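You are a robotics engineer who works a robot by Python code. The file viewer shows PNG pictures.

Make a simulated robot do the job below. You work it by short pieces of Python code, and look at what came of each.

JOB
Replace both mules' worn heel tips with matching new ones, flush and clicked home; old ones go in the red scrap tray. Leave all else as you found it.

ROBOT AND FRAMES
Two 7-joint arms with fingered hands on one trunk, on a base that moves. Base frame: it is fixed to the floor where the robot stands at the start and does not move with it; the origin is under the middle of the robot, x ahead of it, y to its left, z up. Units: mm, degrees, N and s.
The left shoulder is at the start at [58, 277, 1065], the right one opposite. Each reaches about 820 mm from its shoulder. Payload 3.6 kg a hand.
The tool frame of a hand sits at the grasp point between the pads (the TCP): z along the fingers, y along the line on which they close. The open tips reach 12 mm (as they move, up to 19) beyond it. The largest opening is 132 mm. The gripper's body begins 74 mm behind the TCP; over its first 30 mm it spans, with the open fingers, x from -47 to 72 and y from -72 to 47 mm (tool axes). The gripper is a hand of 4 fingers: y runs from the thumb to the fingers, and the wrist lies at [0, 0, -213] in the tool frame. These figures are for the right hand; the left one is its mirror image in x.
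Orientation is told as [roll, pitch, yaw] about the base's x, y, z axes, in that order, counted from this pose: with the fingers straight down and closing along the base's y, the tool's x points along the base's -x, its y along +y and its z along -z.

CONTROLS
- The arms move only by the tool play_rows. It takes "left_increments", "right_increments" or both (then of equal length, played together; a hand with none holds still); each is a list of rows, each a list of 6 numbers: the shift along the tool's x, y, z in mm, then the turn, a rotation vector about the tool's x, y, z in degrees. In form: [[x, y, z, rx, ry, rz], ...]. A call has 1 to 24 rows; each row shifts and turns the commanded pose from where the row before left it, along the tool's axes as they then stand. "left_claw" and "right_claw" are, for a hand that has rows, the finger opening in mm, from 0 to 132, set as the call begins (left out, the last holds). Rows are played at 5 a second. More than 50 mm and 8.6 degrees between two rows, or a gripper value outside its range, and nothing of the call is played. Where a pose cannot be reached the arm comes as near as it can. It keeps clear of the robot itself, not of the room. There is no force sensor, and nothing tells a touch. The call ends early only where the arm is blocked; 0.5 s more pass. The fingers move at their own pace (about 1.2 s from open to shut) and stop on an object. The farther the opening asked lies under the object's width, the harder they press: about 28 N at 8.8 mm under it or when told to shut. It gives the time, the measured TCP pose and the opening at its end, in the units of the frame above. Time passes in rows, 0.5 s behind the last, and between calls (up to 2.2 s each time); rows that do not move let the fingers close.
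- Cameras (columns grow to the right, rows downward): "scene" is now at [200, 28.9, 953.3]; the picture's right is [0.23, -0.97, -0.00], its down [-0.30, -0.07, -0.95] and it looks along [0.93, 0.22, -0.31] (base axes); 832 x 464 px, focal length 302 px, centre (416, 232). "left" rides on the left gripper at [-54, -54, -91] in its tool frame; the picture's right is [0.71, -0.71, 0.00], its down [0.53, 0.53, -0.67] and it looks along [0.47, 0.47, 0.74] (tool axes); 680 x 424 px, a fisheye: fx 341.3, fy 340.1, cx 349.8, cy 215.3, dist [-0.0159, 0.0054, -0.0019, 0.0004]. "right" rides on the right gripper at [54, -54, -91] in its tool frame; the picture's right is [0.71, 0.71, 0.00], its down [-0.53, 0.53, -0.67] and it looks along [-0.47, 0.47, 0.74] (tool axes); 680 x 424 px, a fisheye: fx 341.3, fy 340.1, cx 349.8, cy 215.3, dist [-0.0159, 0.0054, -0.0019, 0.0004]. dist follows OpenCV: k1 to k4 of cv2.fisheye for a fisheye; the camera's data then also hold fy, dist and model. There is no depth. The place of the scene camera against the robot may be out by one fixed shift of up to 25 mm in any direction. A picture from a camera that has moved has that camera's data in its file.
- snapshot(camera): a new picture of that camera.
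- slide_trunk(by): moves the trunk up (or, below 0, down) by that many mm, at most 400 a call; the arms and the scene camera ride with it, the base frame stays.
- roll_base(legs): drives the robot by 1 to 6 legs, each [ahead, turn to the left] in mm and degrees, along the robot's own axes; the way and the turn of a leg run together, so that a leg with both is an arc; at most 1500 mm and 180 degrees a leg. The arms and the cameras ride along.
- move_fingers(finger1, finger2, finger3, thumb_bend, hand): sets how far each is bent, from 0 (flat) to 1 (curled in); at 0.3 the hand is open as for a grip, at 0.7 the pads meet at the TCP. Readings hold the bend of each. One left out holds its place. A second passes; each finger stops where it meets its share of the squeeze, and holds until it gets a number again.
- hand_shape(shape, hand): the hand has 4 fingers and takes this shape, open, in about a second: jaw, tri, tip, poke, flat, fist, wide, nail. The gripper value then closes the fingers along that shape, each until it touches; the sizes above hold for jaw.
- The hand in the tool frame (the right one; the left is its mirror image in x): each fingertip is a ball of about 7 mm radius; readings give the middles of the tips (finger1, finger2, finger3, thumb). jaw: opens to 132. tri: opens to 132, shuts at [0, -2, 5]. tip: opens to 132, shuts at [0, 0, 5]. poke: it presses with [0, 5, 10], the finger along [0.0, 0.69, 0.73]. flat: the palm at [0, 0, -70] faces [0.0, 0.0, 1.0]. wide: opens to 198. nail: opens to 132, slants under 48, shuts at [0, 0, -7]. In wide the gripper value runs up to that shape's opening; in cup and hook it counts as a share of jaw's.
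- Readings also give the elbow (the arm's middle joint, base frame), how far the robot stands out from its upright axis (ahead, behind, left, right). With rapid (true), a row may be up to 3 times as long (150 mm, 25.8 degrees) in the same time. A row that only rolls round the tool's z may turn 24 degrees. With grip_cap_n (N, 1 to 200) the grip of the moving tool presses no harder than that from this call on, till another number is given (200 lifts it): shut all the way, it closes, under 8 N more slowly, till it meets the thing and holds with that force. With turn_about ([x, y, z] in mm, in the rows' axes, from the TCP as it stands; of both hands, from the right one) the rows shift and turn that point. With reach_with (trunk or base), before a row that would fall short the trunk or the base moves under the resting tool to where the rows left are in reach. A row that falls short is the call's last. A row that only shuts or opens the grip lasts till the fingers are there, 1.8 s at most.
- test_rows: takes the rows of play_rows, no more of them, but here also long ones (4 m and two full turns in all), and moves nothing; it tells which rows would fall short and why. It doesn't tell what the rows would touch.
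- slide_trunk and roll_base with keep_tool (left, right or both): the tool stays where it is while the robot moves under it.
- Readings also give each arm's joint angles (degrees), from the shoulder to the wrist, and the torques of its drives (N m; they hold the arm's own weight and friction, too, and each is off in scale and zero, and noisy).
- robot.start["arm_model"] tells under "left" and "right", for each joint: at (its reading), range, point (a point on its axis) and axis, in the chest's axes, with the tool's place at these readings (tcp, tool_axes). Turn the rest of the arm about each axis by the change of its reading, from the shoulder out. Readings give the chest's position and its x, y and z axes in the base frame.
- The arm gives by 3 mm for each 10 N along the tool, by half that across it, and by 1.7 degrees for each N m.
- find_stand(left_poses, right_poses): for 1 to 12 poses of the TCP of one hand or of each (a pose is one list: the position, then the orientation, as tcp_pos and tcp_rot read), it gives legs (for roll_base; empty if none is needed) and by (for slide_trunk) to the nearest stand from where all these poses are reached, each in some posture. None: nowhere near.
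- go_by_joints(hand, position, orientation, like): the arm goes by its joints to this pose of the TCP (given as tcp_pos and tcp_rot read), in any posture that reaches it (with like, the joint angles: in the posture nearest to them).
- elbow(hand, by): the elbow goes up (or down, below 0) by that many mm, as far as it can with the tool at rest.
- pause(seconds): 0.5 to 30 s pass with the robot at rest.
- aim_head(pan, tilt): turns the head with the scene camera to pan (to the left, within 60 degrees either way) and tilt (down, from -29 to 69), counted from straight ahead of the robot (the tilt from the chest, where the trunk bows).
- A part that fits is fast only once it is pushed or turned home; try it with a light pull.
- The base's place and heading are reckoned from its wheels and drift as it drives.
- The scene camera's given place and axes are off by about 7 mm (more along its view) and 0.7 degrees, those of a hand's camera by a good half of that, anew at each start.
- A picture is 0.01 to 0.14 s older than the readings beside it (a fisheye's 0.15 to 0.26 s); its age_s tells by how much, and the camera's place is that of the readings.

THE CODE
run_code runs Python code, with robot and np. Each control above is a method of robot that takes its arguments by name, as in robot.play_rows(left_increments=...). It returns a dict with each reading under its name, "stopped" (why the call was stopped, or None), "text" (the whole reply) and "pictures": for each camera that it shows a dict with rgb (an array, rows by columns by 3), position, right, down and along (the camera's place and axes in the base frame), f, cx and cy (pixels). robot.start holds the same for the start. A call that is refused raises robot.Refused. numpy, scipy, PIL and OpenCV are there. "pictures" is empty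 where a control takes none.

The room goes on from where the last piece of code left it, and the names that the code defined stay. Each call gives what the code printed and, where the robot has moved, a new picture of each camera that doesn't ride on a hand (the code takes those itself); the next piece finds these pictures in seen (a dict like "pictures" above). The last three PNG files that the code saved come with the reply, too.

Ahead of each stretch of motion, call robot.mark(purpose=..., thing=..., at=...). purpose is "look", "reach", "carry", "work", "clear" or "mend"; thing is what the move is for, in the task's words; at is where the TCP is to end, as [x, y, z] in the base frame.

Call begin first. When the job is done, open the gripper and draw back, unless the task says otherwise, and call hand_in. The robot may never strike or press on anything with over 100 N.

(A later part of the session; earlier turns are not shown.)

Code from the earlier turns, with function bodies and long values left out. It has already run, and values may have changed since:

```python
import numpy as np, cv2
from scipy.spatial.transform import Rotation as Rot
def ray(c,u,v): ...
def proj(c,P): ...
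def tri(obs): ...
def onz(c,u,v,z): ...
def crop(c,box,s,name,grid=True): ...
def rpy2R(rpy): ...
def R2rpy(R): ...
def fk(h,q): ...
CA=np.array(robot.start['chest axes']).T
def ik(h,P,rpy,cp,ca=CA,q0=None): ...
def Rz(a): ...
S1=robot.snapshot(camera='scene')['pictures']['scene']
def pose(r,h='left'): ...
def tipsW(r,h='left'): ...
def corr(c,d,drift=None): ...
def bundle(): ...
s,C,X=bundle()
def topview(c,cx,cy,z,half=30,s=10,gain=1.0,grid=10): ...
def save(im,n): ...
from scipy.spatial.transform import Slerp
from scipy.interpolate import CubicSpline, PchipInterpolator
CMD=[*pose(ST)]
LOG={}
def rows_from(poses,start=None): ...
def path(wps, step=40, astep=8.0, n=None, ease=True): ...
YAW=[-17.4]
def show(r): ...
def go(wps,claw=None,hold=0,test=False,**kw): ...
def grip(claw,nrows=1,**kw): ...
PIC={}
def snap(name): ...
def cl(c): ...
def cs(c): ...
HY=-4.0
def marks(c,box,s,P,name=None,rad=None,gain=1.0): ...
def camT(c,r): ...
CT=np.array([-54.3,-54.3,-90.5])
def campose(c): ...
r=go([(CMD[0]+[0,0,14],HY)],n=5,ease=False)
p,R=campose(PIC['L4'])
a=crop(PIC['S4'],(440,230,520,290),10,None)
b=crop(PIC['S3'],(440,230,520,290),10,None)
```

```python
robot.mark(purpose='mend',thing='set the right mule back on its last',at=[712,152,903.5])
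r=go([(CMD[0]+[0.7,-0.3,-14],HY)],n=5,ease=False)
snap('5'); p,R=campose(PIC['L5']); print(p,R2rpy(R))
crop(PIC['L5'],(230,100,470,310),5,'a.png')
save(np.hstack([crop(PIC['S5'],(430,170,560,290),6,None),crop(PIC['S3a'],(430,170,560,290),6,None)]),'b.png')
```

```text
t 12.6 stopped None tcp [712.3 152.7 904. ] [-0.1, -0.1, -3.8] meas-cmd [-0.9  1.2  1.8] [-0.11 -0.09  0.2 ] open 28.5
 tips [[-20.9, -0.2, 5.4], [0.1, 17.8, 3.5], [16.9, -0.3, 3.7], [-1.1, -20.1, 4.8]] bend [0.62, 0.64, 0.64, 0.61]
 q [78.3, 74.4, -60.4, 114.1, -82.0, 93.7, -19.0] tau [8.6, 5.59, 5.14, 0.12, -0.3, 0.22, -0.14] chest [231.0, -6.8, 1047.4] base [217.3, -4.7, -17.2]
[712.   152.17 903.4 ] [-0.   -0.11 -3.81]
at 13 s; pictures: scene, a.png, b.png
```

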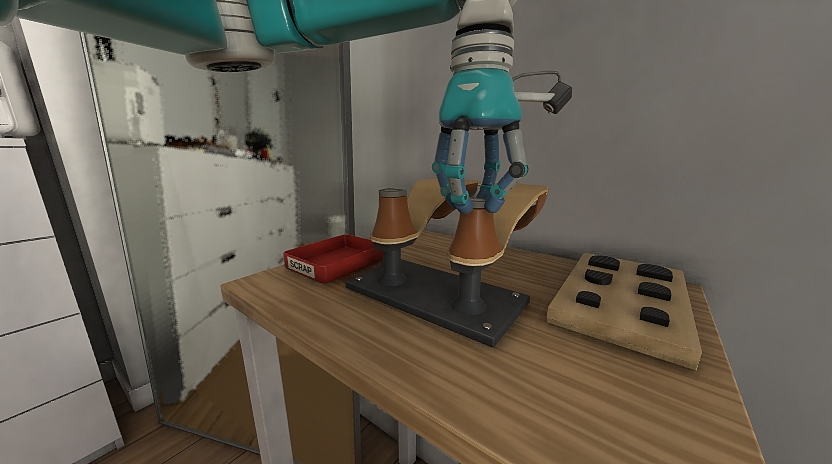

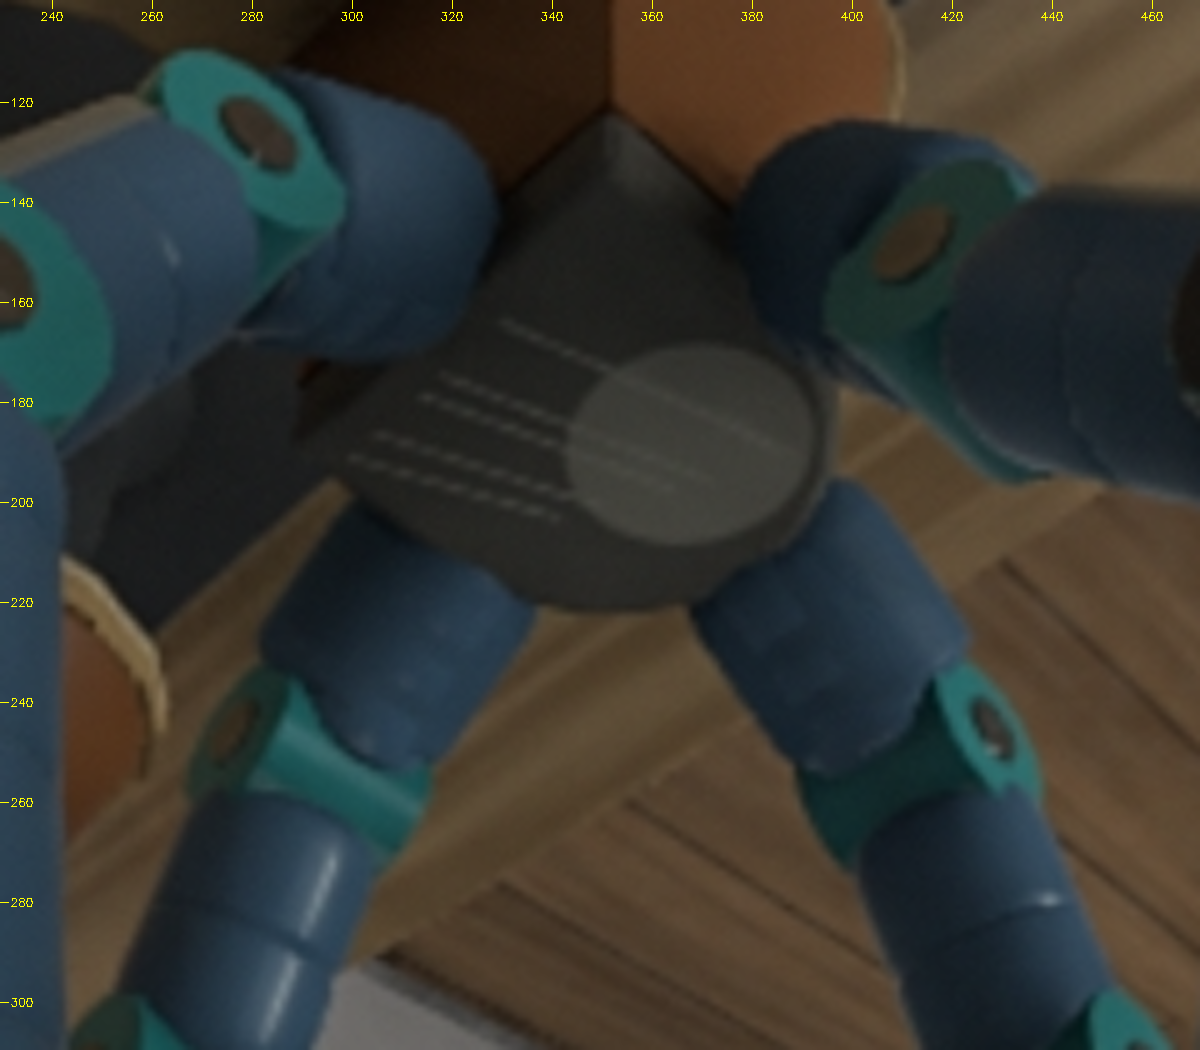

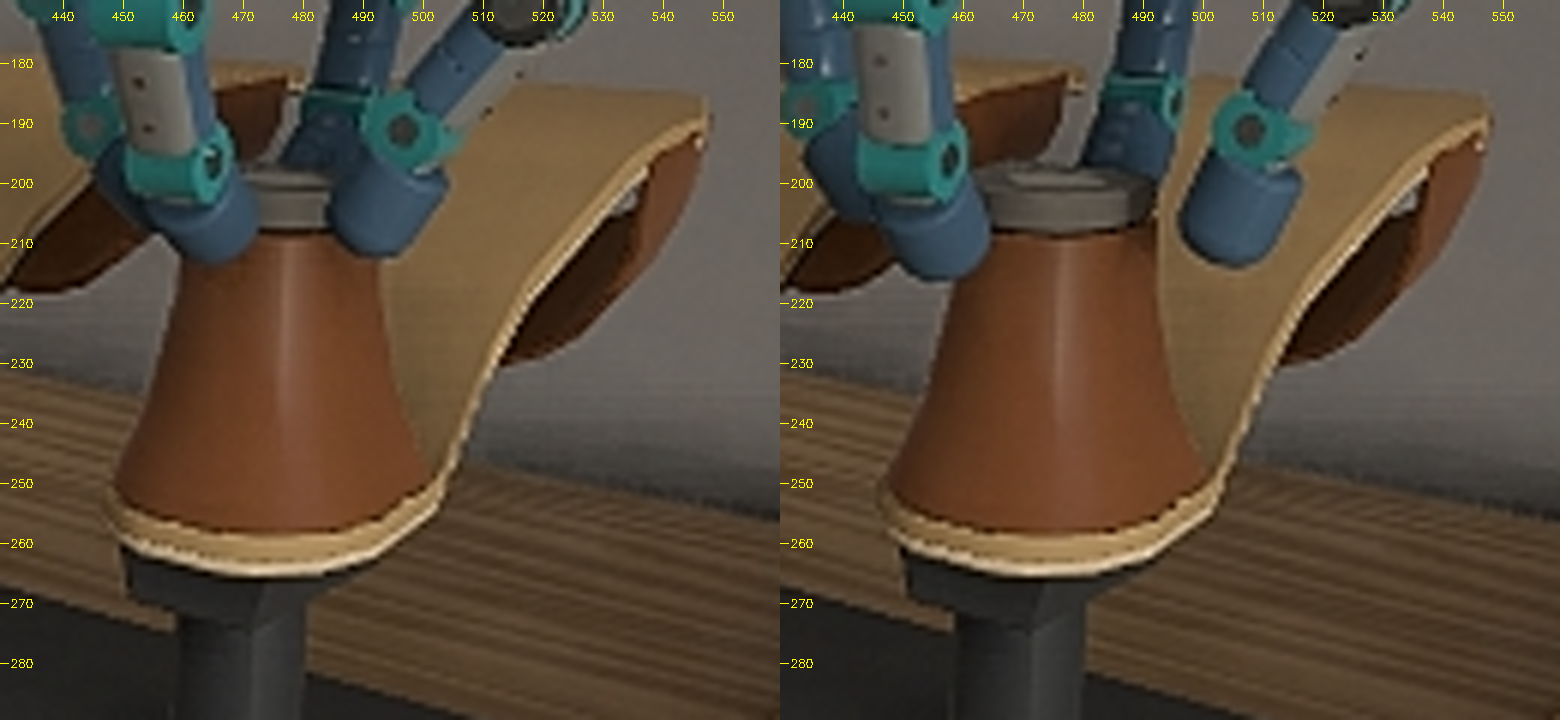

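```python
S5=cs(PIC['S5'])
def onplane(c,u,v,P,n):
    d=ray(c,u,v); return c['position']+d*((np.array(P)-c['position'])@n)/(d@n)
n=np.array([np.cos(.35),np.sin(.35),0])
S1c=cs(S1)
for nm,uv in [('L top',(459,206)),('L 220',(457,220)),('L235',(453,235)),('L bot',(447,251)),('L rim',(446,255))]:
    print(nm,onplane(S1c,*uv,[710,151,0],n))
L2=cl(PIC['L2'])
print('breast corner bottom',tri([(S1c,500,250),(L2,354.5,31.5),(C['L1'],296.5,44)]))
print('breast corner top',tri([(S1c,491.3,206.5),(L2,351,82),(C['L1'],289.3,76)]))
n2=np.array([1.,0,0])
for nm,uv,x in [('rear seat top',(468,259),688),('rear rim bot',(468,266),686),('last top',(474,264.5),690),('last bot',(471,274),690),('post',(469,302),703)]:
    print(nm,onplane(S1c,*uv,[x,0,0],n2))
def Rside(a,p,cam):
    a,p,cam=np.radians([a,p,cam])   # cam: 0 top, +90 left, -90 right
    z=np.array([np.cos(a)*np.cos(p),np.sin(a)*np.cos(p),-np.sin(p)]); l=np.array([-np.sin(a),np.cos(a),0]); u=np.cross(z,l)
    c=np.cos(cam)*u+np.sin(cam)*l; d=np.cross(z,c)   # c=(x-y)/s2, d=(x+y)/s2
    return np.array([(c+d)/2**.5,(d-c)/2**.5,z]).T
r=LOG['last']; cp=np.array(r['chest position']); ca=np.array(r['chest axes']).T
for P in ([712,152,840],[722,275,840]):
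  for a in (20,35):
    for cam in (90,0,-90):
        R=Rside(a,5,cam); best=None
        for q0 in ([108,44,-56,81,107,-115,-23],[40,20,0,80,0,0,0],[50,20,-40,80,90,-20,100],[50,20,-40,80,-90,20,-100]):
            q,e,el=ik('right',P,R2rpy(R),cp,ca,q0); print(P,a,cam,q.round(0),round(e,1),el.round(0))
```

```text
L top [704.88 165.01 895.19]
L 220 [704.36 166.46 879.01]
L235 [703.05 170.05 861.  ]
L bot [700.9  175.94 840.95]
L rim [700.55 176.89 835.87]
breast corner bottom (array([734.62, 123.48, 842.67]), [0.266573816092334, 1.1938176872519506, 0.944446830103207])
breast corner top (array([727.4 , 134.76, 894.05]), [0.9016006666999548, 0.5994185266959694, 0.34198865548101737])
rear seat top [688.   143.69 841.87]
rear rim bot [686.   142.4  834.69]
last top [690.   137.24 836.26]
last bot [690.   140.03 824.45]
post [703.   145.64 782.59]
[712, 152, 840] 20 90 [ 61. -17. -76.  68. -34. -57. 131.] 0.0 [ 424. -196.  876.]
[712, 152, 840] 20 90 [ 61. -17. -76.  68. -34. -57. 131.] 0.0 [ 424. -196.  876.]
[712, 152, 840] 20 90 [ 61. -17. -76.  68. -34. -57. 131.] 0.0 [ 424. -196.  876.]
[712, 152, 840] 20 90 [  27.  -23.  -41.   73. -164.   11. -152.] 64.7 [ 315. -172.  793.]
[712, 152, 840] 20 0 [  81.  -15.  -92.   69.  -18.  -65. -120.] 0.0 [ 463. -192.  946.]
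[712, 152, 840] 20 0 [ 33. -23. -51.  77. -32. -35. 172.] 28.9 [ 335. -170.  805.]
[712, 152, 840] 20 0 [ 33. -23. -51.  77. -32. -35. 172.] 28.9 [ 335. -170.  805.]
[712, 152, 840] 20 0 [  81.  -15.  -92.   69.  -18.  -65. -120.] 0.0 [ 463. -192.  946.]
[712, 152, 840] 20 -90 [ 72. -15. -85.  69. -25. -62. -38.] 0.0 [ 450. -197.  915.]
[712, 152, 840] 20 -90 [ 72. -15. -85.  69. -25. -62. -38.] 0.0 [ 450. -197.  915.]
[712, 152, 840] 20 -90 [ 53. -19. -68.  68. 139.  51. 123.] 0.0 [ 398. -186.  850.]
[712, 152, 840] 20 -90 [ 72. -15. -85.  69. -25. -62. -38.] 0.0 [ 450. -197.  915.]
[712, 152, 840] 35 90 [ 57. -10. -70.  74. -30. -37. 121.] 0.0 [ 422. -235.  858.]
[712, 152, 840] 35 90 [ 57. -10. -70.  74. -30. -37. 121.] 0.0 [ 422. -235.  858.]
[712, 152, 840] 35 90 [ 57. -10. -70.  74. -30. -37. 121.] 0.0 [ 422. -235.  858.]
[712, 152, 840] 35 90 [  31.  -23.  -41.   73. -164.   18. -148.] 24.5 [ 331. -173.  801.]
[712, 152, 840] 35 0 [ 64.  -8. -77.  74. 150.  40.  42.] 0.0 [ 443. -242.  884.]
[712, 152, 840] 35 0 [ 33. -23. -48.  73. -21. -24. 162.] 0.0 [ 338. -172.  806.]
[712, 152, 840] 35 0 [ 33. -23. -48.  73. -21. -24. 162.] 0.0 [ 338. -172.  806.]
[712, 152, 840] 35 0 [  31.  -23.  -41.   73. -164.   18.  -58.] 24.5 [ 331. -173.  801.]
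[712, 152, 840] 35 -90 [ 72.  -7. -84.  74. -28. -44. -38.] 0.0 [ 460. -243.  914.]
[712, 152, 840] 35 -90 [ 72.  -7. -84.  74. -28. -44. -38.] 0.0 [ 460. -243.  914.]
[712, 152, 840] 35 -90 [ 57. -10. -70.  74. 150.  36. 120.] 0.0 [ 420. -234.  857.]
[712, 152, 840] 35 -90 [ 72.  -7. -84.  74. -28. -44. -38.] 0.0 [ 460. -243.  914.]
[722, 275, 840] 20 90 [ 87. -23. -90.  55. -12. -47. 151.] 60.1 [ 453. -145.  972.]
[722, 275, 840] 20 90 [ 87. -23. -90.  55. -12. -47. 151.] 60.1 [ 453. -145.  972.]
[722, 275, 840] 20 90 [ 87. -23. -90.  55. -12. -47. 151.] 60.1 [ 453. -145.  972.]
[722, 275, 840] 20 90 [ 108.  -23. -100.   56. -164.   46.  -22.] 69.6 [ 457. -122. 1048.]
[722, 275, 840] 20 0 [  87.  -23.  -90.   55.  -12.  -47. -119.] 60.0 [ 453. -145.  972.]
[722, 275, 840] 20 0 [ 85. -23. -88.  55. 164.  46.  60.] 60.2 [ 451. -148.  962.]
[722, 275, 840] 20 0 [ 85. -23. -88.  55. 164.  46.  60.] 60.2 [ 451. -148.  962.]
[722, 275, 840] 20 0 [  87.  -23.  -90.   55.  -12.  -47. -119.] 60.0 [ 453. -145.  972.]
[722, 275, 840] 20 -90 [ 87. -23. -90.  55. -12. -47. -29.] 60.0 [ 453. -145.  972.]
[722, 275, 840] 20 -90 [ 87. -23. -90.  55. -12. -47. -29.] 60.0 [ 453. -145.  972.]
[722, 275, 840] 20 -90 [ 85. -23. -88.  55. 164.  46. 150.] 60.2 [ 451. -148.  962.]
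[722, 275, 840] 20 -90 [ 87. -23. -90.  55. -12. -47. -29.] 60.0 [ 453. -145.  972.]
[722, 275, 840] 35 90 [ 86. -23. -90.  50. -21. -35. 155.] 35.6 [ 452. -146.  966.]
[722, 275, 840] 35 90 [ 86. -23. -90.  50. -21. -35. 155.] 35.6 [ 452. -146.  966.]
[722, 275, 840] 35 90 [ 86. -23. -90.  50. -21. -35. 155.] 35.6 [ 452. -146.  966.]
[722, 275, 840] 35 90 [ 107.  -23. -100.   52. -164.   33.  -28.] 55.9 [ 457. -123. 1044.]
[722, 275, 840] 35 0 [ 86. -23. -90.  50. 159.  35.  65.] 35.6 [ 452. -146.  966.]
[722, 275, 840] 35 0 [ 86. -23. -90.  50. 159.  35.  65.] 35.6 [ 452. -146.  966.]
[722, 275, 840] 35 0 [ 62. -23. -59.  55.   2. -20. 172.] 61.9 [ 421. -166.  889.]
[722, 275, 840] 35 0 [  86.  -23.  -90.   50.  -21.  -35. -115.] 35.6 [ 452. -146.  966.]
[722, 275, 840] 35 -90 [ 86. -23. -90.  50. -21. -35. -25.] 35.6 [ 452. -146.  966.]
[722, 275, 840] 35 -90 [ 86. -23. -90.  50. -21. -35. -25.] 35.6 [ 452. -146.  966.]
[722, 275, 840] 35 -90 [ 86. -23. -90.  50. 159.  35. 155.] 35.6 [ 452. -146.  966.]
[722, 275, 840] 35 -90 [ 86. -23. -90.  50. -21. -35. -25.] 35.6 [ 452. -146.  966.]
at 13 s; pictures: none, as the robot has not moved
```

```python
print('post base',tri([(C['S0'],409.3,234.5),(S1c,468.3,306.5),(C['R0'],361,243)]))
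print('post base L',tri([(C['S0'],349.5,228),(S1c,391.5,279),(C['R0'],401,277),(C['L1'],264.5,141)]))
CMDR=[np.array([617.1,-268.9,1101.0]),rpy2R([0,0.1,-17.25])]
def pathR(wps,step=45,astep=8.0,n=None,ease=True,start=None):
    p0,R0_=start or CMDR
    Rl=wps[-1][1]
    Y=np.array([np.r_[p,np.degrees(Rot.from_matrix(R@Rl.T).as_rotvec())] for p,R in [(p0,R0_)]+list(wps)],float); d=np.diff(Y,axis=0)
    seg=np.maximum(np.maximum(np.linalg.norm(d[:,:3],axis=1)/step,np.linalg.norm(d[:,3:],axis=1)/astep),1e-3)
    t=np.r_[0,np.cumsum(seg)]; f=PchipInterpolator(t,Y); N=n or max(1,int(np.ceil(t[-1])))
    while True:
        w=np.ones(N)
        if ease and N>=4: w[0]=w[-1]=0.5
        Q=f(np.cumsum(w)/w.sum()*t[-1])
        ps=[(q[:3],Rot.from_rotvec(np.radians(q[3:])).as_matrix()@Rl) for q in Q]
        rw=np.array(rows_from(ps,(p0,R0_)))
        if n or (np.linalg.norm(rw[:,:3],axis=1).max()<=min(49,step*1.15) and np.linalg.norm(rw[:,3:],axis=1).max()<=8.5): return ps
        N+=1
def between(Ra,Rb,f): return Slerp([0,1],Rot.from_matrix([Ra,Rb]))(f).as_matrix()
def holdpath(a,p,back=55):
    Rh=Rside(a,p,-90); Ph=np.array([714,151.5,838])-5*Rh[:,2]
    return Ph,Rh,[(np.array([630,-90,960.]),between(CMDR[1],Rside(a+15,p,-90),.62)),(Ph-(back+25)*Rh[:,2]+[15,-45,12],Rside(a+10,p,-90)),(Ph-back*Rh[:,2],Rh)]
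for a,p in ((15,5),(22,5),(30,5),(22,12)):
    Ph,Rh,w=holdpath(a,p); ps=pathR(w)+[(Ph,Rh)]
    print(a,p,len(ps),robot.test_rows(right_increments=rows_from(ps,CMDR))['text'])
```

```text
post base (array([711.04, 149.33, 770.54]), [2.1180443877385073, 1.0160380427410791, 2.8537054409110487])
post base L (array([722.29, 275.6 , 770.41]), [0.9904674122388774, 1.143821216803162, 2.446445866794181, 3.963131624106485])
15 5 22 right hand would fall short: row 20, 21, 22 (row 20: the arm would meet the robot's body; short by 30.0 mm and 5.0 degrees; no clear posture reaches the last pose from here; it does with the tool turned by [3.0, 1.0, 30.0] degrees about the base axes; with reach_with the robot looks for a place from which the rows are in reach)
right fingertips at the last pose, as now bent (base frame): [[722.0, 102.0, 789.0], [695.0, 200.0, 789.0], [704.0, 203.0, 891.0], [731.0, 104.0, 892.0]]
22 5 23 right hand would fall short: row 22, 23 (row 22: the arm would meet the robot's body; short by 15.0 mm and 3.0 degrees; no clear posture reaches the last pose from here; it does with the tool turned by [1.0, 0.0, 15.0] degrees about the base axes; with reach_with the robot looks for a place from which the rows are in reach)
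right fingertips at the last pose, as now bent (base frame): [[728.0, 103.0, 789.0], [690.0, 197.0, 789.0], [698.0, 201.0, 890.0], [737.0, 106.0, 891.0]]
30 5 24 right hand would fall short: row 24 (row 24: the arm would meet the robot's body; short by 15.0 mm and 0.0 degrees; the last pose is in reach with the trunk moved by -50.0 mm; with reach_with the robot looks for a place from which the rows are in reach)
right fingertips at the last pose, as now bent (base frame): [[735.0, 106.0, 789.0], [684.0, 194.0, 789.0], [692.0, 198.0, 891.0], [743.0, 110.0, 891.0]]
22 12 22 right hand would fall short: row 21, 22 (row 21: the arm would meet the robot's body; short by 9.0 mm and 2.0 degrees; no clear posture reaches the last pose from here; it does with the tool turned by [3.0, 1.0, 15.0] degrees about the base axes; with reach_with the robot looks for a place from which the rows are in reach)
right fingertips at the last pose, as now bent (base frame): [[723.0, 101.0, 790.0], [684.0, 195.0, 790.0], [704.0, 203.0, 889.0], [742.0, 108.0, 890.0]]
at 13 s; pictures: scene
```

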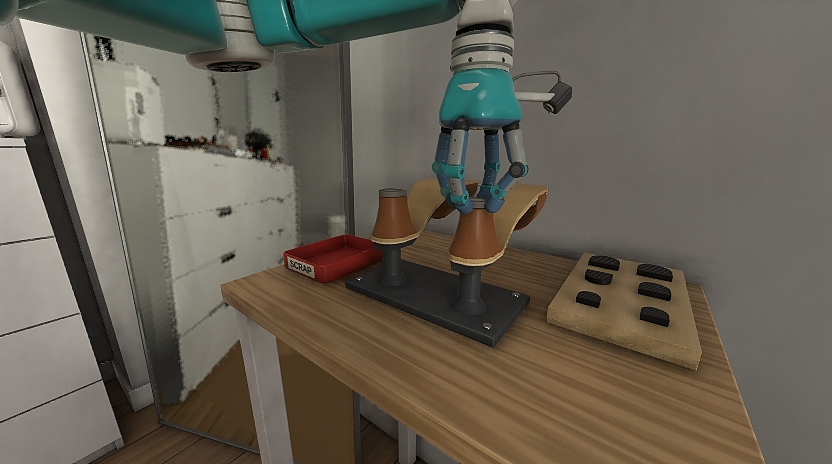

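```python
def P6(P,R): return [float(v) for v in np.r_[P,R2rpy(R)]]
def holdposes(a,p,which=(0,1)):
    out=[]
    for i in which:
        Rh=Rside(a[i],p,-90); Ph=np.array([[714,151.5,838],[723,275.5,838]][i])-5*Rh[:,2]
        out+=[P6(Ph,Rh),P6(Ph-55*Rh[:,2],Rh)]
    return out
LP=[[712,152,903,0,0,-4],[712,152,960,0,0,-4],[722,275,903,0,0,-4],[722,275,960,0,0,-4],[750,430,800,0,0,-4]]
LB=[[852,-38,793,0,0,176],[863,23,793,0,0,-2]]
for a,p in (((20,15),5),((20,20),10),((15,10),5)):
    print(a,p,robot.find_stand(left_poses=LP,right_poses=holdposes(a,p))['text'].replace('\n',' '),'| with block',robot.find_stand(left_poses=LP+LB,right_poses=holdposes(a,p))['text'].replace('\n',' '))
cpl=Rz(17.2)@(cp-[217.3,-4.7,0])
for bx,by,hd in ((217,-5,5),(217,-5,12),(217,-5,20),(217,-5,25),(200,130,-10),(230,150,-15)):
    c_=np.array([bx,by,0])+Rz(hd)@cpl; a_=Rz(hd)@CA; print(bx,by,hd)
    for l in holdposes((20,15),5):
        q,e,el=ik('right',l[:3],l[3:],c_,a_,[72,-15,-85,69,-25,-62,-38]); print('  R',np.round(l[:3]),q.round(0),round(e,1),(Rz(-hd)@(el-[bx,by,0])).round(0))
    for l in LP[1::2]+LP[4:]+LB:
        q,e,el=ik('left',l[:3],l[3:],c_,a_,[90,50,-80,80,-80,80,-20 if l[5]<90 else 150]); print('  L',np.round(l[:3]),q.round(0),round(e,1))
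```

```text
(20, 15) 5 legs: [[0.0, -90.0], [-225.0, 0.0], [0.0, 90.0]] by: 0.0 | with block legs: None by: None
(20, 20) 10 legs: [[0.0, -90.0], [-225.0, 0.0], [0.0, 90.0]] by: 0.0 | with block legs: None by: None
(15, 10) 5 legs: [[0.0, -90.0], [-225.0, 0.0], [0.0, 90.0]] by: 0.0 | with block legs: None by: None
217 -5 5
  R [709. 150. 838.] [ 50.   2. -69.  91. -39. -74. -56.] 0.0 [ 266. -230.  833.]
  R [658. 131. 843.] [ 39.   1. -67. 102. -46. -75. -66.] 0.0 [ 219. -238.  793.]
  R [718. 274. 838.] [ 79. -23. -85.  44. -16. -74. -31.] 0.0 [261. -74. 941.]
  R [665. 260. 843.] [ 72. -19. -83.  61. -23. -85. -37.] 0.0 [265. -96. 916.]
  L [712 152 960] [115.  42. -95.  82. -63.  82. -41.] 0.0
  L [722 275 960] [111.  57. -96.  84. -66.  84. -54.] 0.0
  L [750 430 800] [ 85.  61. -89.  69. -79.  75. -76.] 0.0
  L [852 -38 793] [ 97.  -9. -85.  11. -81.  70. 120.] 52.5
  L [863  23 793] [ 96.  -4. -84.  11. -81.  72. -64.] 42.3
217 -5 12
  R [709. 150. 838.] [ 42.   5. -61.  98. -44. -74. -63.] 0.0 [ 237. -257.  803.]
  R [658. 131. 843.] [ 31.   3. -62. 107. -51. -75. -71.] 0.0 [ 188. -256.  772.]
  R [718. 274. 838.] [ 74. -14. -81.  56. -21. -82. -35.] 0.0 [ 288. -120.  924.]
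  R [665. 260. 843.] [ 64. -13. -76.  69. -32. -89. -44.] 0.0 [ 269. -133.  884.]
  L [712 152 960] [116.  31. -95.  70. -61.  83. -48.] 0.0
  L [722 275 960] [112.  45. -96.  72. -64.  85. -60.] 0.0
  L [750 430 800] [ 88.  46. -90.  54. -77.  77. -82.] 0.0
  L [852 -38 793] [ 99. -15. -88.  11. -78.  64. 118.] 73.1
  L [863  23 793] [ 98. -10. -85.  11. -81.  67. -64.] 63.4
217 -5 20
  R [709. 150. 838.] [ 32.   7. -54. 105. -50. -74. -69.] 0.0 [ 198. -280.  777.]
  R [658. 131. 843.] [ 23.   5. -56. 113. -57. -75. -75.] 0.0 [ 150. -273.  755.]
  R [718. 274. 838.] [ 62.  -6. -69.  68. -34. -86. -44.] 0.0 [ 287. -171.  880.]
  R [665. 260. 843.] [ 52.  -9. -65.  78. -45. -90. -54.] 0.0 [ 251. -170.  840.]
  L [712 152 960] [117.  17. -94.  54. -59.  86. -57.] 0.0
  L [722 275 960] [113.  29. -96.  55. -62.  87. -69.] 0.0
  L [750 430 800] [ 90.  23. -86.  22. -78.  83. -98.] 0.0
  L [852 -38 793] [101. -21. -87.  11. -79.  59. 117.] 95.8
  L [863  23 793] [100. -16. -87.  11. -79.  61. -66.] 86.9
217 -5 25
  R [709. 150. 838.] [ 26.   8. -49. 109. -53. -74. -72.] 0.0 [ 172. -291.  764.]
  R [658. 131. 843.] [ 18.   6. -53. 117. -60. -75. -77.] 0.0 [ 125. -281.  747.]
  R [718. 274. 838.] [ 54.  -3. -61.  74. -43. -86. -51.] 0.0 [ 271. -196.  849.]
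  R [665. 260. 843.] [ 45.  -7. -60.  83. -52. -89. -59.] 0.0 [ 235. -189.  817.]
  L [712 152 960] [118.   7. -93.  40. -59.  89. -65.] 0.0
  L [722 275 960] [113.  18. -95.  41. -61.  90. -76.] 0.0
  L [750 430 800] [  92.   13.  -86.   11.  -78.   80. -103.] 13.8
  L [852 -38 793] [103. -23. -90.  14. -77.  55. 117.] 109.6
  L [863  23 793] [101. -20. -87.  11. -79.  57. -66.] 101.2
200 130 -10
  R [709. 150. 838.] [ 51.  13. -69.  99. -32. -58. -57.] 0.0 [ 278. -285.  839.]
  R [658. 131. 843.] [ 40.  14. -66. 112. -35. -60. -67.] 0.0 [ 234. -307.  802.]
  R [718. 274. 838.] [ 70. -10. -82.  71. -26. -69. -39.] 0.0 [ 292. -143.  907.]
  R [665. 260. 843.] [ 59.  -7. -79.  85. -34. -76. -50.] 0.0 [ 272. -169.  862.]
  L [712 152 960] [115.  43. -94.  83. -63.  82. -25.] 0.0
  L [722 275 960] [111.  62. -94.  95. -67.  83. -32.] 0.0
  L [750 430 800] [ 81.  75. -86.  94. -84.  73. -49.] 0.0
  L [852 -38 793] [ 96.  -5. -84.  11. -83.  67. 130.] 64.0
  L [863  23 793] [ 95.  -0. -84.  11. -82.  71. -52.] 46.6
230 150 -15
  R [709. 150. 838.] [ 49.  12. -71. 103. -32. -57. -59.] 0.0 [ 270. -285.  832.]
  R [658. 131. 843.] [ 38.  15. -68. 115. -35. -58. -70.] 0.0 [ 225. -310.  795.]
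  R [718. 274. 838.] [ 66. -10. -82.  77. -29. -70. -43.] 0.0 [ 283. -146.  891.]
  R [665. 260. 843.] [ 54.  -8. -80.  91. -37. -74. -55.] 0.0 [ 255. -172.  842.]
  L [712 152 960] [115.  49. -93.  95. -64.  81. -14.] 0.0
  L [722 275 960] [111.  70. -92. 107. -67.  83. -22.] 0.0
  L [750 430 800] [ 75.  85. -81. 108. -87.  72. -40.] 0.0
  L [852 -38 793] [ 96.  -3. -84.  11. -81.  72. 134.] 42.1
  L [863  23 793] [ 95.   1. -84.  11. -81.  77. -49.] 22.8
at 13 s; pictures: scene
```

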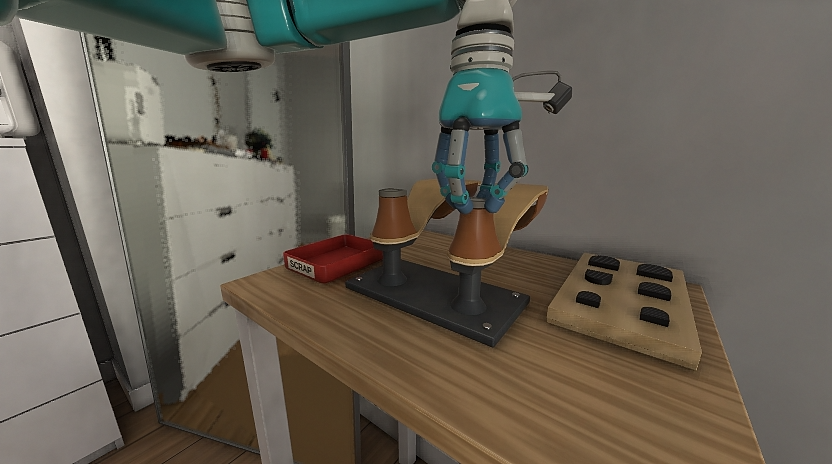

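```python
B0=(217.3,-4.7,-17.2)
def equiv(P,R,B):
    Q=Rz(B0[2]-B[2]); return np.array([B0[0],B0[1],0])+Q@(np.array(P)-[B[0],B[1],0]), Q@R
def holdpose(i,a,p):
    Rh=Rside(a,p,-90); return np.array([[714,151.5,838],[723,275.5,838]][i])-5*Rh[:,2],Rh
import re
for B in ((217.3,-4.7,12),(217.3,-4.7,18),(217.3,-4.7,22),(240,0,22)):
  for i,a,p in ((0,15,5),(1,15,5),(1,22,10)):
    Ph,Rh=holdpose(i,a,p)
    w=[equiv(Ph-80*Rh[:,2]+[15,-45,12],Rside(a+10,p,-90),B),equiv(Ph-55*Rh[:,2],Rh,B),equiv(Ph,Rh,B)]
    ps=pathR(w,step=48,astep=8.4,ease=False)
    if len(ps)>24: ps=ps[::2]+[ps[-1]]
    print(B,i,a,p,len(ps),robot.test_rows(right_increments=rows_from(ps,CMDR))['text'].split('\n')[0][:330])
```

```text
(217.3, -4.7, 12) 0 15 5 17 every row is in reach
(217.3, -4.7, 12) 1 15 5 17 right hand would fall short: row 14, 15, 16, 17 (row 14: the arm would meet the robot's body; short by 9.0 mm and 1.0 degrees; the last pose is in reach with the trunk moved by -300.0 mm; with reach_with the robot looks for a place from which the rows are in reach)
(217.3, -4.7, 12) 1 22 10 17 right hand would fall short: row 17 (row 17: the arm would meet the robot's body; short by 13.0 mm and 0.0 degrees; another posture of the arm reaches the last pose; with reach_with the robot looks for a place from which the rows are in reach)
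(217.3, -4.7, 18) 0 15 5 16 every row is in reach
(217.3, -4.7, 18) 1 15 5 16 right hand would fall short: row 14 (row 14: the arm would meet the robot's body; short by 19.0 mm and 3.0 degrees; another posture of the arm reaches the last pose; with reach_with the robot looks for a place from which the rows are in reach)
(217.3, -4.7, 18) 1 22 10 16 every row is in reach
(217.3, -4.7, 22) 0 15 5 16 every row is in reach
(217.3, -4.7, 22) 1 15 5 16 every row is in reach
(217.3, -4.7, 22) 1 22 10 16 every row is in reach
(240, 0, 22) 0 15 5 16 right hand would fall short: row 8, 9, 10, 11, 12, 13, 14, 15, 16 (row 8: the arm would meet the robot's body; short by 17.0 mm and 6.0 degrees; another posture of the arm reaches the last pose; with reach_with the robot looks for a place from which the rows are in reach)
(240, 0, 22) 1 15 5 16 right hand would fall short: row 14 (row 14: the arm would meet the robot's body; short by 11.0 mm and 2.0 degrees; another posture of the arm reaches the last pose; with reach_with the robot looks for a place from which the rows are in reach)
(240, 0, 22) 1 22 10 16 every row is in reach
at 13 s; pictures: scene
```

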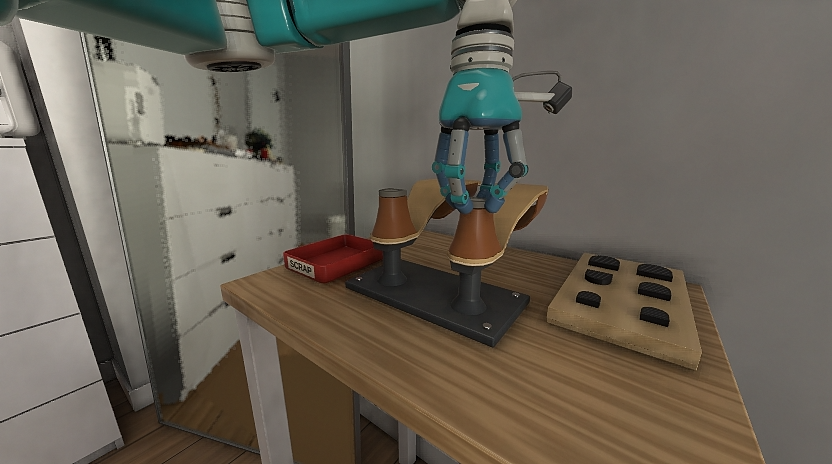

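```python
for nm,o in {'FL':[(S1c,283,252),(C['L1'],250.5,257.5),(C['S0'],249.5,218.5)],'FR':[(S1c,323,265.5),(C['L1'],274,216),(C['S0'],294,223)],'BL':[(S1c,344.5,234.5),(C['S0'],293,204)]}.items(): print(nm,tri(o))
B1=(217.3,-4.7,21.5)
PR,RR=holdpose(0,18,8); PL,RL=holdpose(1,18,8)
PRE=(PR-75*RR[:,2]+[6,-18,14],Rside(21,8,-90))
ps0=pathR([equiv(*PRE,B1)],step=40)
print(len(ps0),[p.round(0) for p,_ in ps0])
print(robot.test_rows(right_increments=rows_from(ps0,CMDR))['text'])
seq=[(PR-50*RR[:,2],RR),(PR,RR),(PR-60*RR[:,2],RR),(PL-62*RL[:,2],RL),(PL,RL)]
ps=ps0+[equiv(*w,B1) for w in seq]
print(robot.test_rows(right_increments=rows_from(ps,CMDR))['text'])
q=np.array(LOG['last']['right_joint angles'])
for P,R in ps:
    q,e,el=ik('right',P,R2rpy(R),cp,ca,q); print(q.round(0),round(e,1),el.round(0))
```

```text
FL (array([678.38, 469.02, 787.53]), [0.8861372677980661, 0.17903380129886565, 0.8077428860852696])
FR (array([673.62, 365.48, 788.24]), [0.576634322388009, 0.35032350573323606, 0.868085318198427])
BL (array([814.47, 466.7 , 785.9 ]), [0.29132745575525953, 0.2913274557554018])
12 [array([ 617., -265., 1090.]), array([ 618., -257., 1069.]), array([ 618., -249., 1047.]), array([ 619., -242., 1025.]), array([ 619., -234., 1004.]), array([ 620., -226.,  982.]), array([ 620., -218.,  960.]), array([ 620., -210.,  939.]), array([ 621., -203.,  917.]), array([ 621., -195.,  896.]), array([ 622., -187.,  874.]), array([ 622., -183.,  863.])]
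every row is in reach
right fingertips at the last pose, as now bent (base frame): [[604.0, -231.0, 814.0], [635.0, -134.0, 814.0], [649.0, -138.0, 915.0], [618.0, -235.0, 915.0]]
right hand would fall short: row 16 (row 16: the arm would meet the robot's body; short by 9.0 mm and 0.0 degrees; another posture of the arm reaches the last pose; with reach_with the robot looks for a place from which the rows are in reach)
right fingertips at the last pose, as now bent (base frame): [[762.0, -147.0, 789.0], [798.0, -51.0, 789.0], [811.0, -56.0, 890.0], [775.0, -152.0, 891.0]]
[126.  51. -88.  86. 121. -95. -31.] 0.0 [ 386. -438. 1258.]
[126.  51. -88.  95. 114. -90. -27.] 0.0 [ 385. -440. 1257.]
[125.  51. -88. 103. 106. -87. -22.] 0.0 [ 387. -439. 1255.]
[125.  49. -90. 110.  97. -84. -17.] 0.0 [ 392. -434. 1254.]
[125.  47. -92. 117.  87. -83. -10.] 0.0 [ 401. -425. 1251.]
[125.  43. -96. 122.  77. -83.  -3.] 0.0 [ 413. -410. 1248.]
[ 126.   38. -101.  126.   67.  -84.    4.] 0.0 [ 427. -387. 1245.]
[ 126.   32. -107.  129.   58.  -87.   12.] 0.0 [ 443. -354. 1240.]
[ 127.   23. -114.  129.   50.  -90.   20.] 0.0 [ 457. -313. 1230.]
[ 128.   13. -121.  128.   44.  -94.   28.] 0.0 [ 468. -266. 1212.]
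[ 125.    4. -127.  125.   40. -100.   33.] 0.0 [ 477. -226. 1180.]
[ 123.    0. -130.  123.   38. -104.   34.] 0.0 [ 481. -214. 1160.]
[ 116.    2. -127.  113.   35. -104.   25.] 0.0 [ 493. -236. 1128.]
[ 31.   6. -51. 106. -49. -77. -72.] 0.0 [ 320. -322.  774.]
[ 22.   2. -55. 115. -56. -79. -79.] 0.0 [ 276. -296.  753.]
[ 48.  -6. -62.  86. -45. -89. -60.] 0.0 [ 396. -257.  826.]
[ 60.  -3. -66.  74. -33. -85. -49.] 0.0 [ 436. -274.  870.]
at 13 s; pictures: scene
```

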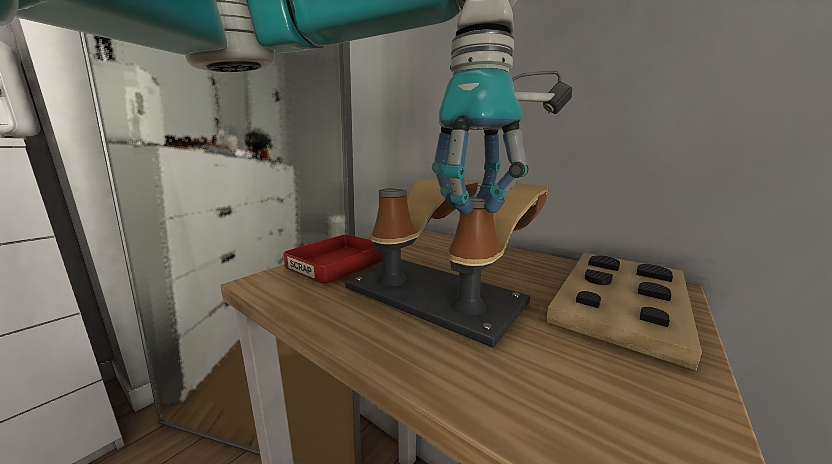

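```python
def showR(r):
    p,R=pose(r,'right')
    print('R tcp',p,r['right_tcp_rot'],'meas-cmd',p-CMDR[0],np.degrees(Rot.from_matrix(R@CMDR[1].T).as_rotvec()),'open',r['right_opening'],'elbow',r['right_elbow'])
    print(' tips',r['right_fingertips'],'bend',r['right_bend']); print(' q',r['right_joint angles'],'tau',r['right_joint torques'])
def both(psL=None,yawL=None,psR=None,lead=(0,0),hold=0,test=False,**kw):
    Z=[[0.]*6]; a=Z*lead[0]+rows_from(psL,CMD) if psL else None; b=Z*lead[1]+rows_from(psR,CMDR) if psR else None
    N=max(len(a or []),len(b or []))+hold; assert N<=24,N
    if a is not None or 'left_claw' in kw: a=a or []; kw['left_increments']=a+Z*(N-len(a))
    if b is not None or 'right_claw' in kw: b=b or []; kw['right_increments']=b+Z*(N-len(b))
    if test: print(N,robot.test_rows(**{k:v for k,v in kw.items() if 'incr' in k})['text']); return
    r=robot.play_rows(**kw)
    if r['stopped']: print('STOPPED',r['text'])
    if psL: CMD[0],CMD[1]=psL[-1]; YAW[0]=yawL
    if psR: CMDR[0],CMDR[1]=psR[-1]
    show(r); showR(r); LOG['last']=r; return r
robot.mark(purpose='reach',thing='heel of the right mule, to hold it down (right hand to its ready pose)',at=[622,-183,863])
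psL,y=path([(CMD[0]+[0,0,48],HY)],step=12)
r=both(psL,y,ps0,lead=(3,0),left_claw=56,right_claw=96)
snap('6')
crop(PIC['L6'],(0,0,680,424),2,'l.png',False); crop(PIC['R6'],(0,0,680,424),2,'r.png',False)
```

```text
t 15.5 stopped None tcp [713.3 152.2 951.5] [-0.1, -0.1, -3.7] meas-cmd [0.1 0.7 1.3] [-0.11 -0.09  0.3 ] open 57.4
 tips [[-35.2, 0.4, 5.1], [-0.1, 34.6, 4.3], [34.8, 0.0, 5.0], [-0.2, -35.5, 5.9]] bend [0.53, 0.53, 0.53, 0.52]
 q [84.2, 75.0, -59.1, 111.6, -76.8, 98.5, -19.4] tau [8.17, 4.32, 3.99, 0.07, -0.21, 0.13, -0.14] chest [231.0, -7.6, 1046.6] base [217.3, -4.7, -17.2]
R tcp [ 623.5 -183.2  861.9] [-78.5, -44.5, 64.2] meas-cmd [ 1.58 -0.05 -1.23] [0.13 0.14 0.  ] open 92.3 elbow [497.9, -272.7, 1129.0]
 tips [[54.1, -0.2, 5.5], [-0.3, 54.3, 4.3], [-54.1, 0.2, 5.3], [-0.1, -54.4, 5.2]] bend [0.41, 0.41, 0.41, 0.42]
 q [113.4, 8.2, -123.3, 123.6, 28.9, -111.7, 21.6] tau [11.22, 4.74, 2.79, 0.53, -0.26, -0.57, 0.14]
at 15 s; pictures: scene, l.png, r.png
```

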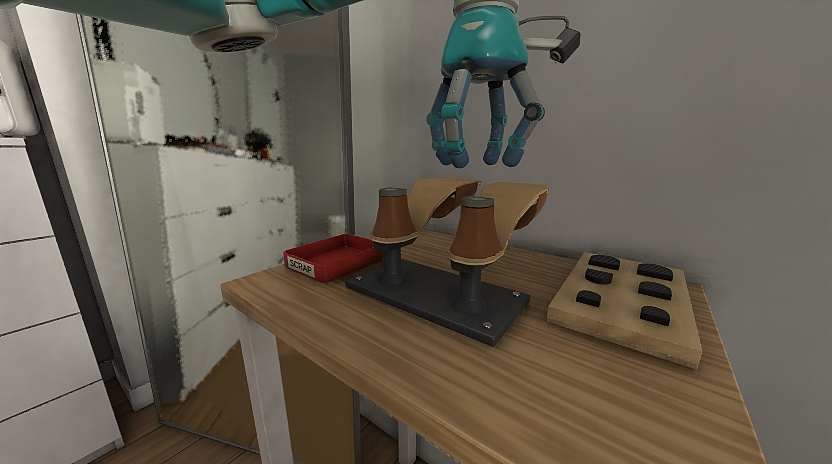

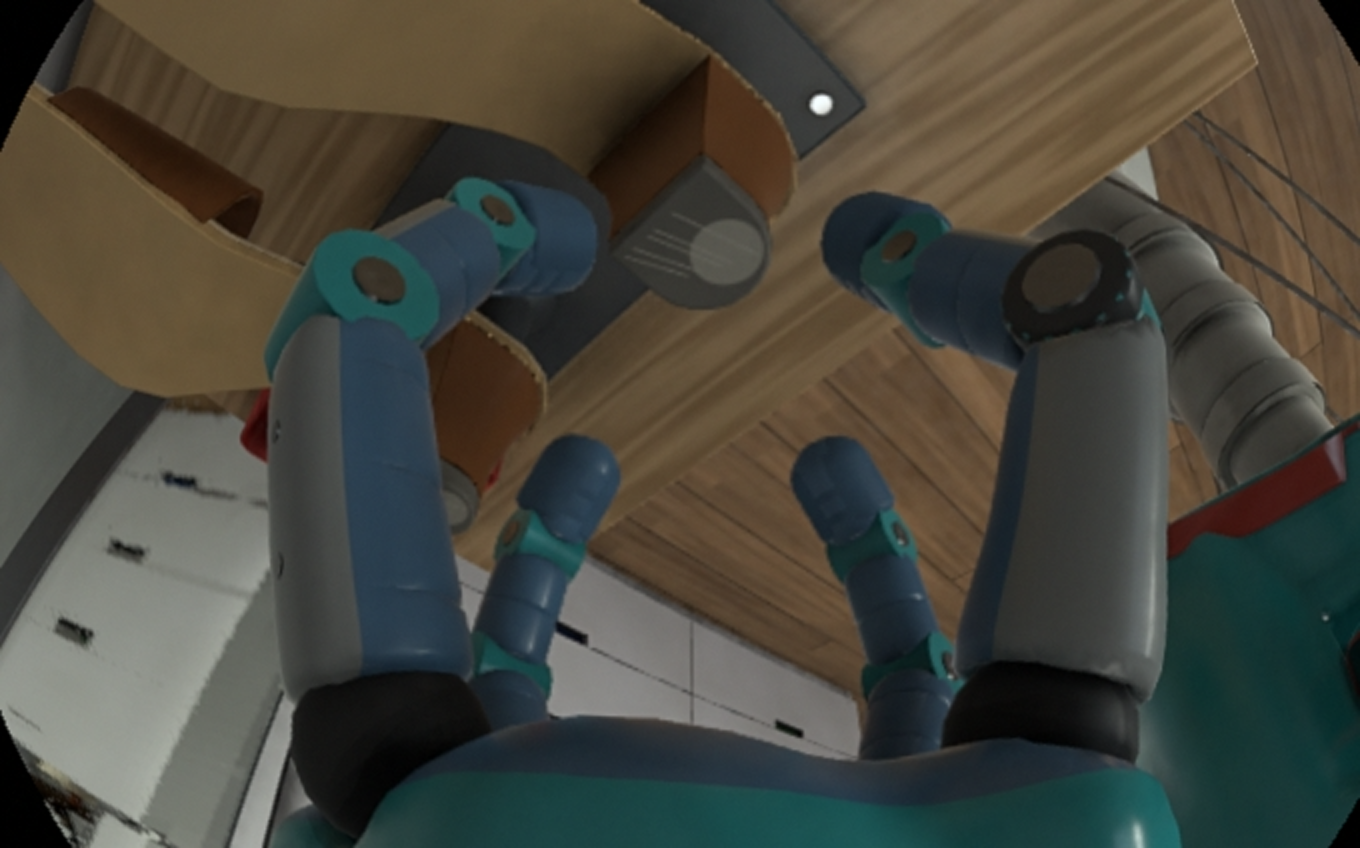

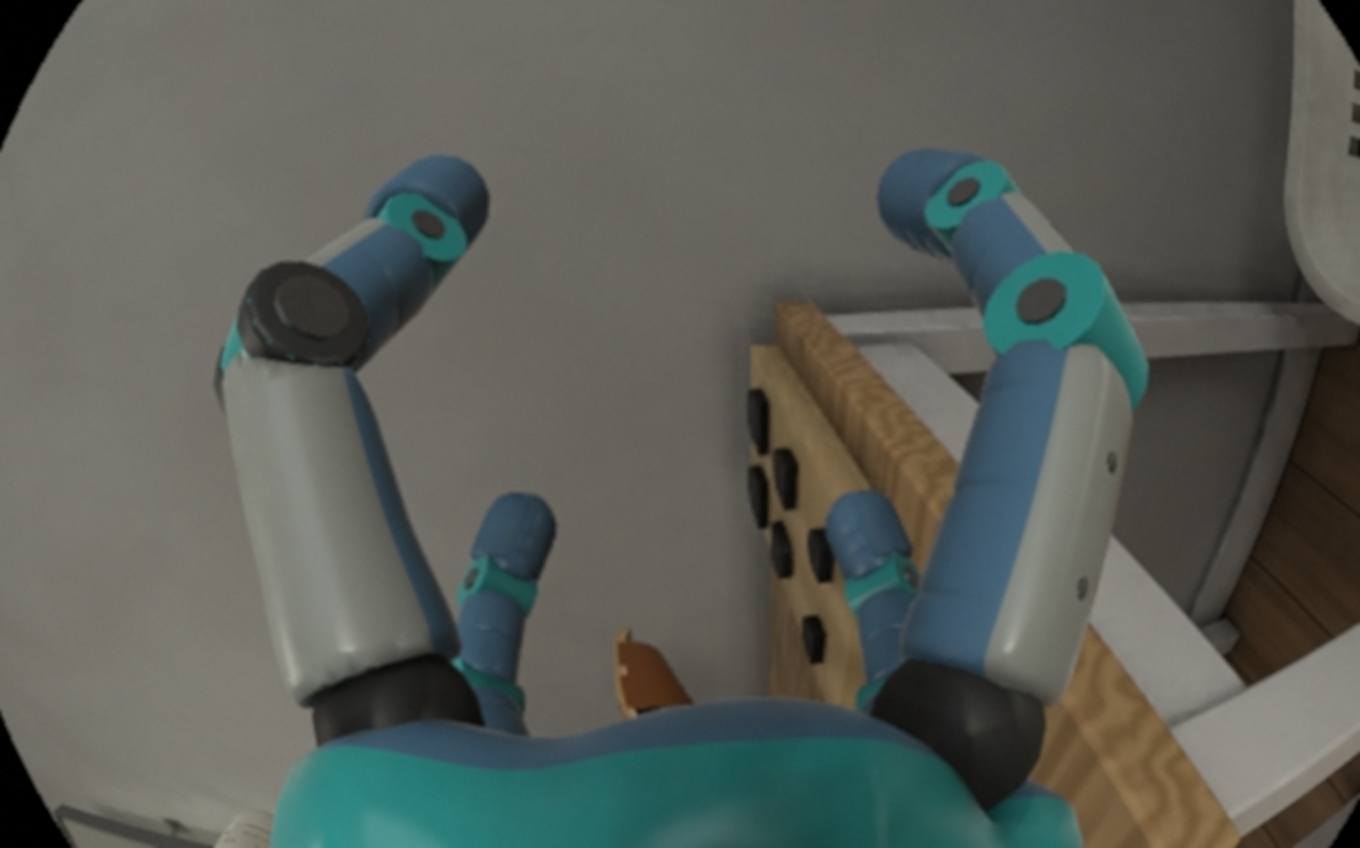

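```python
robot.mark(purpose='reach',thing='heel of the right mule, to hold it down (turn the base)',at=[float(v) for v in PRE[0]])
r=robot.roll_base(legs=[[0,38.7]],keep_tool='left'); print(r['text'])
r=robot.aim_head(pan=5,tilt=18); LOG['last']=r; show(r)
snap('7')
crop(PIC['L7'],(0,0,680,424),2,'l.png',False); crop(PIC['R7'],(0,0,680,424),2,'r.png',False)
```

```text
clock: 22.8
left_tcp_pos: [710.1, 148.9, 951.9]
left_tcp_rot: [0.2, 0.1, -3.7]
left_opening: 57.4
left_shape: jaw
left_bend: [0.53, 0.53, 0.53, 0.52]
left_fingertips: [[-35.2, 0.4, 5.1], [-0.1, 34.6, 4.3], [34.8, 0.0, 5.0], [-0.2, -35.5, 5.9]]
left_joint angles: [102.8, 19.7, -67.1, 61.0, -85.5, 99.5, -51.8]
left_joint torques: [11.77, 4.78, 3.87, 0.71, -0.16, 0.12, -0.1]
left_elbow: [478.6, 315.9, 1117.2]
right_tcp_pos: [644.7, 110.9, 863.3]
right_tcp_rot: [-78.6, -44.7, 103.0]
right_opening: 92.3
right_shape: jaw
right_bend: [0.41, 0.41, 0.41, 0.42]
right_fingertips: [[54.1, -0.2, 5.5], [-0.3, 54.3, 4.3], [-54.1, 0.2, 5.3], [-0.1, -54.4, 5.2]]
right_joint angles: [109.3, 6.7, -116.9, 117.6, 26.8, -112.9, 13.2]
right_joint torques: [11.3, 5.25, 3.71, 0.74, -0.25, -0.59, 0.18]
right_elbow: [615.9, -72.4, 1104.5]
trunk travel left (down, up): [-324.0, 352.0]
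robot x, y, heading: [225.3, -40.3, 21.3]
stands out: [582.0, 259.0, 343.0, 353.0]
chest position: [241.9, -33.0, 1045.6]
chest axes: [[0.9287, 0.3621, -0.0797], [-0.3633, 0.9317, 0.0], [0.0742, 0.029, 0.9968]]
head pan, tilt: [50.1, 15.1]
t 24.3 stopped None tcp [710.1 149.1 950.8] [0.2, 0.2, -3.5] meas-cmd [-3.1 -2.4  0.6] [0.21 0.19 0.5 ] open 57.4
 tips [[-35.2, 0.4, 5.1], [-0.1, 34.6, 4.3], [34.8, 0.0, 5.0], [-0.2, -35.5, 5.9]] bend [0.53, 0.53, 0.53, 0.52]
 q [102.8, 19.7, -67.1, 61.0, -85.5, 99.5, -51.6] tau [11.47, 4.73, 4.05, 0.56, -0.11, 0.22, -0.18] chest [241.8, -33.0, 1045.6] base [225.4, -40.2, 21.3]
at 24 s; pictures: scene, l.png, r.png
```

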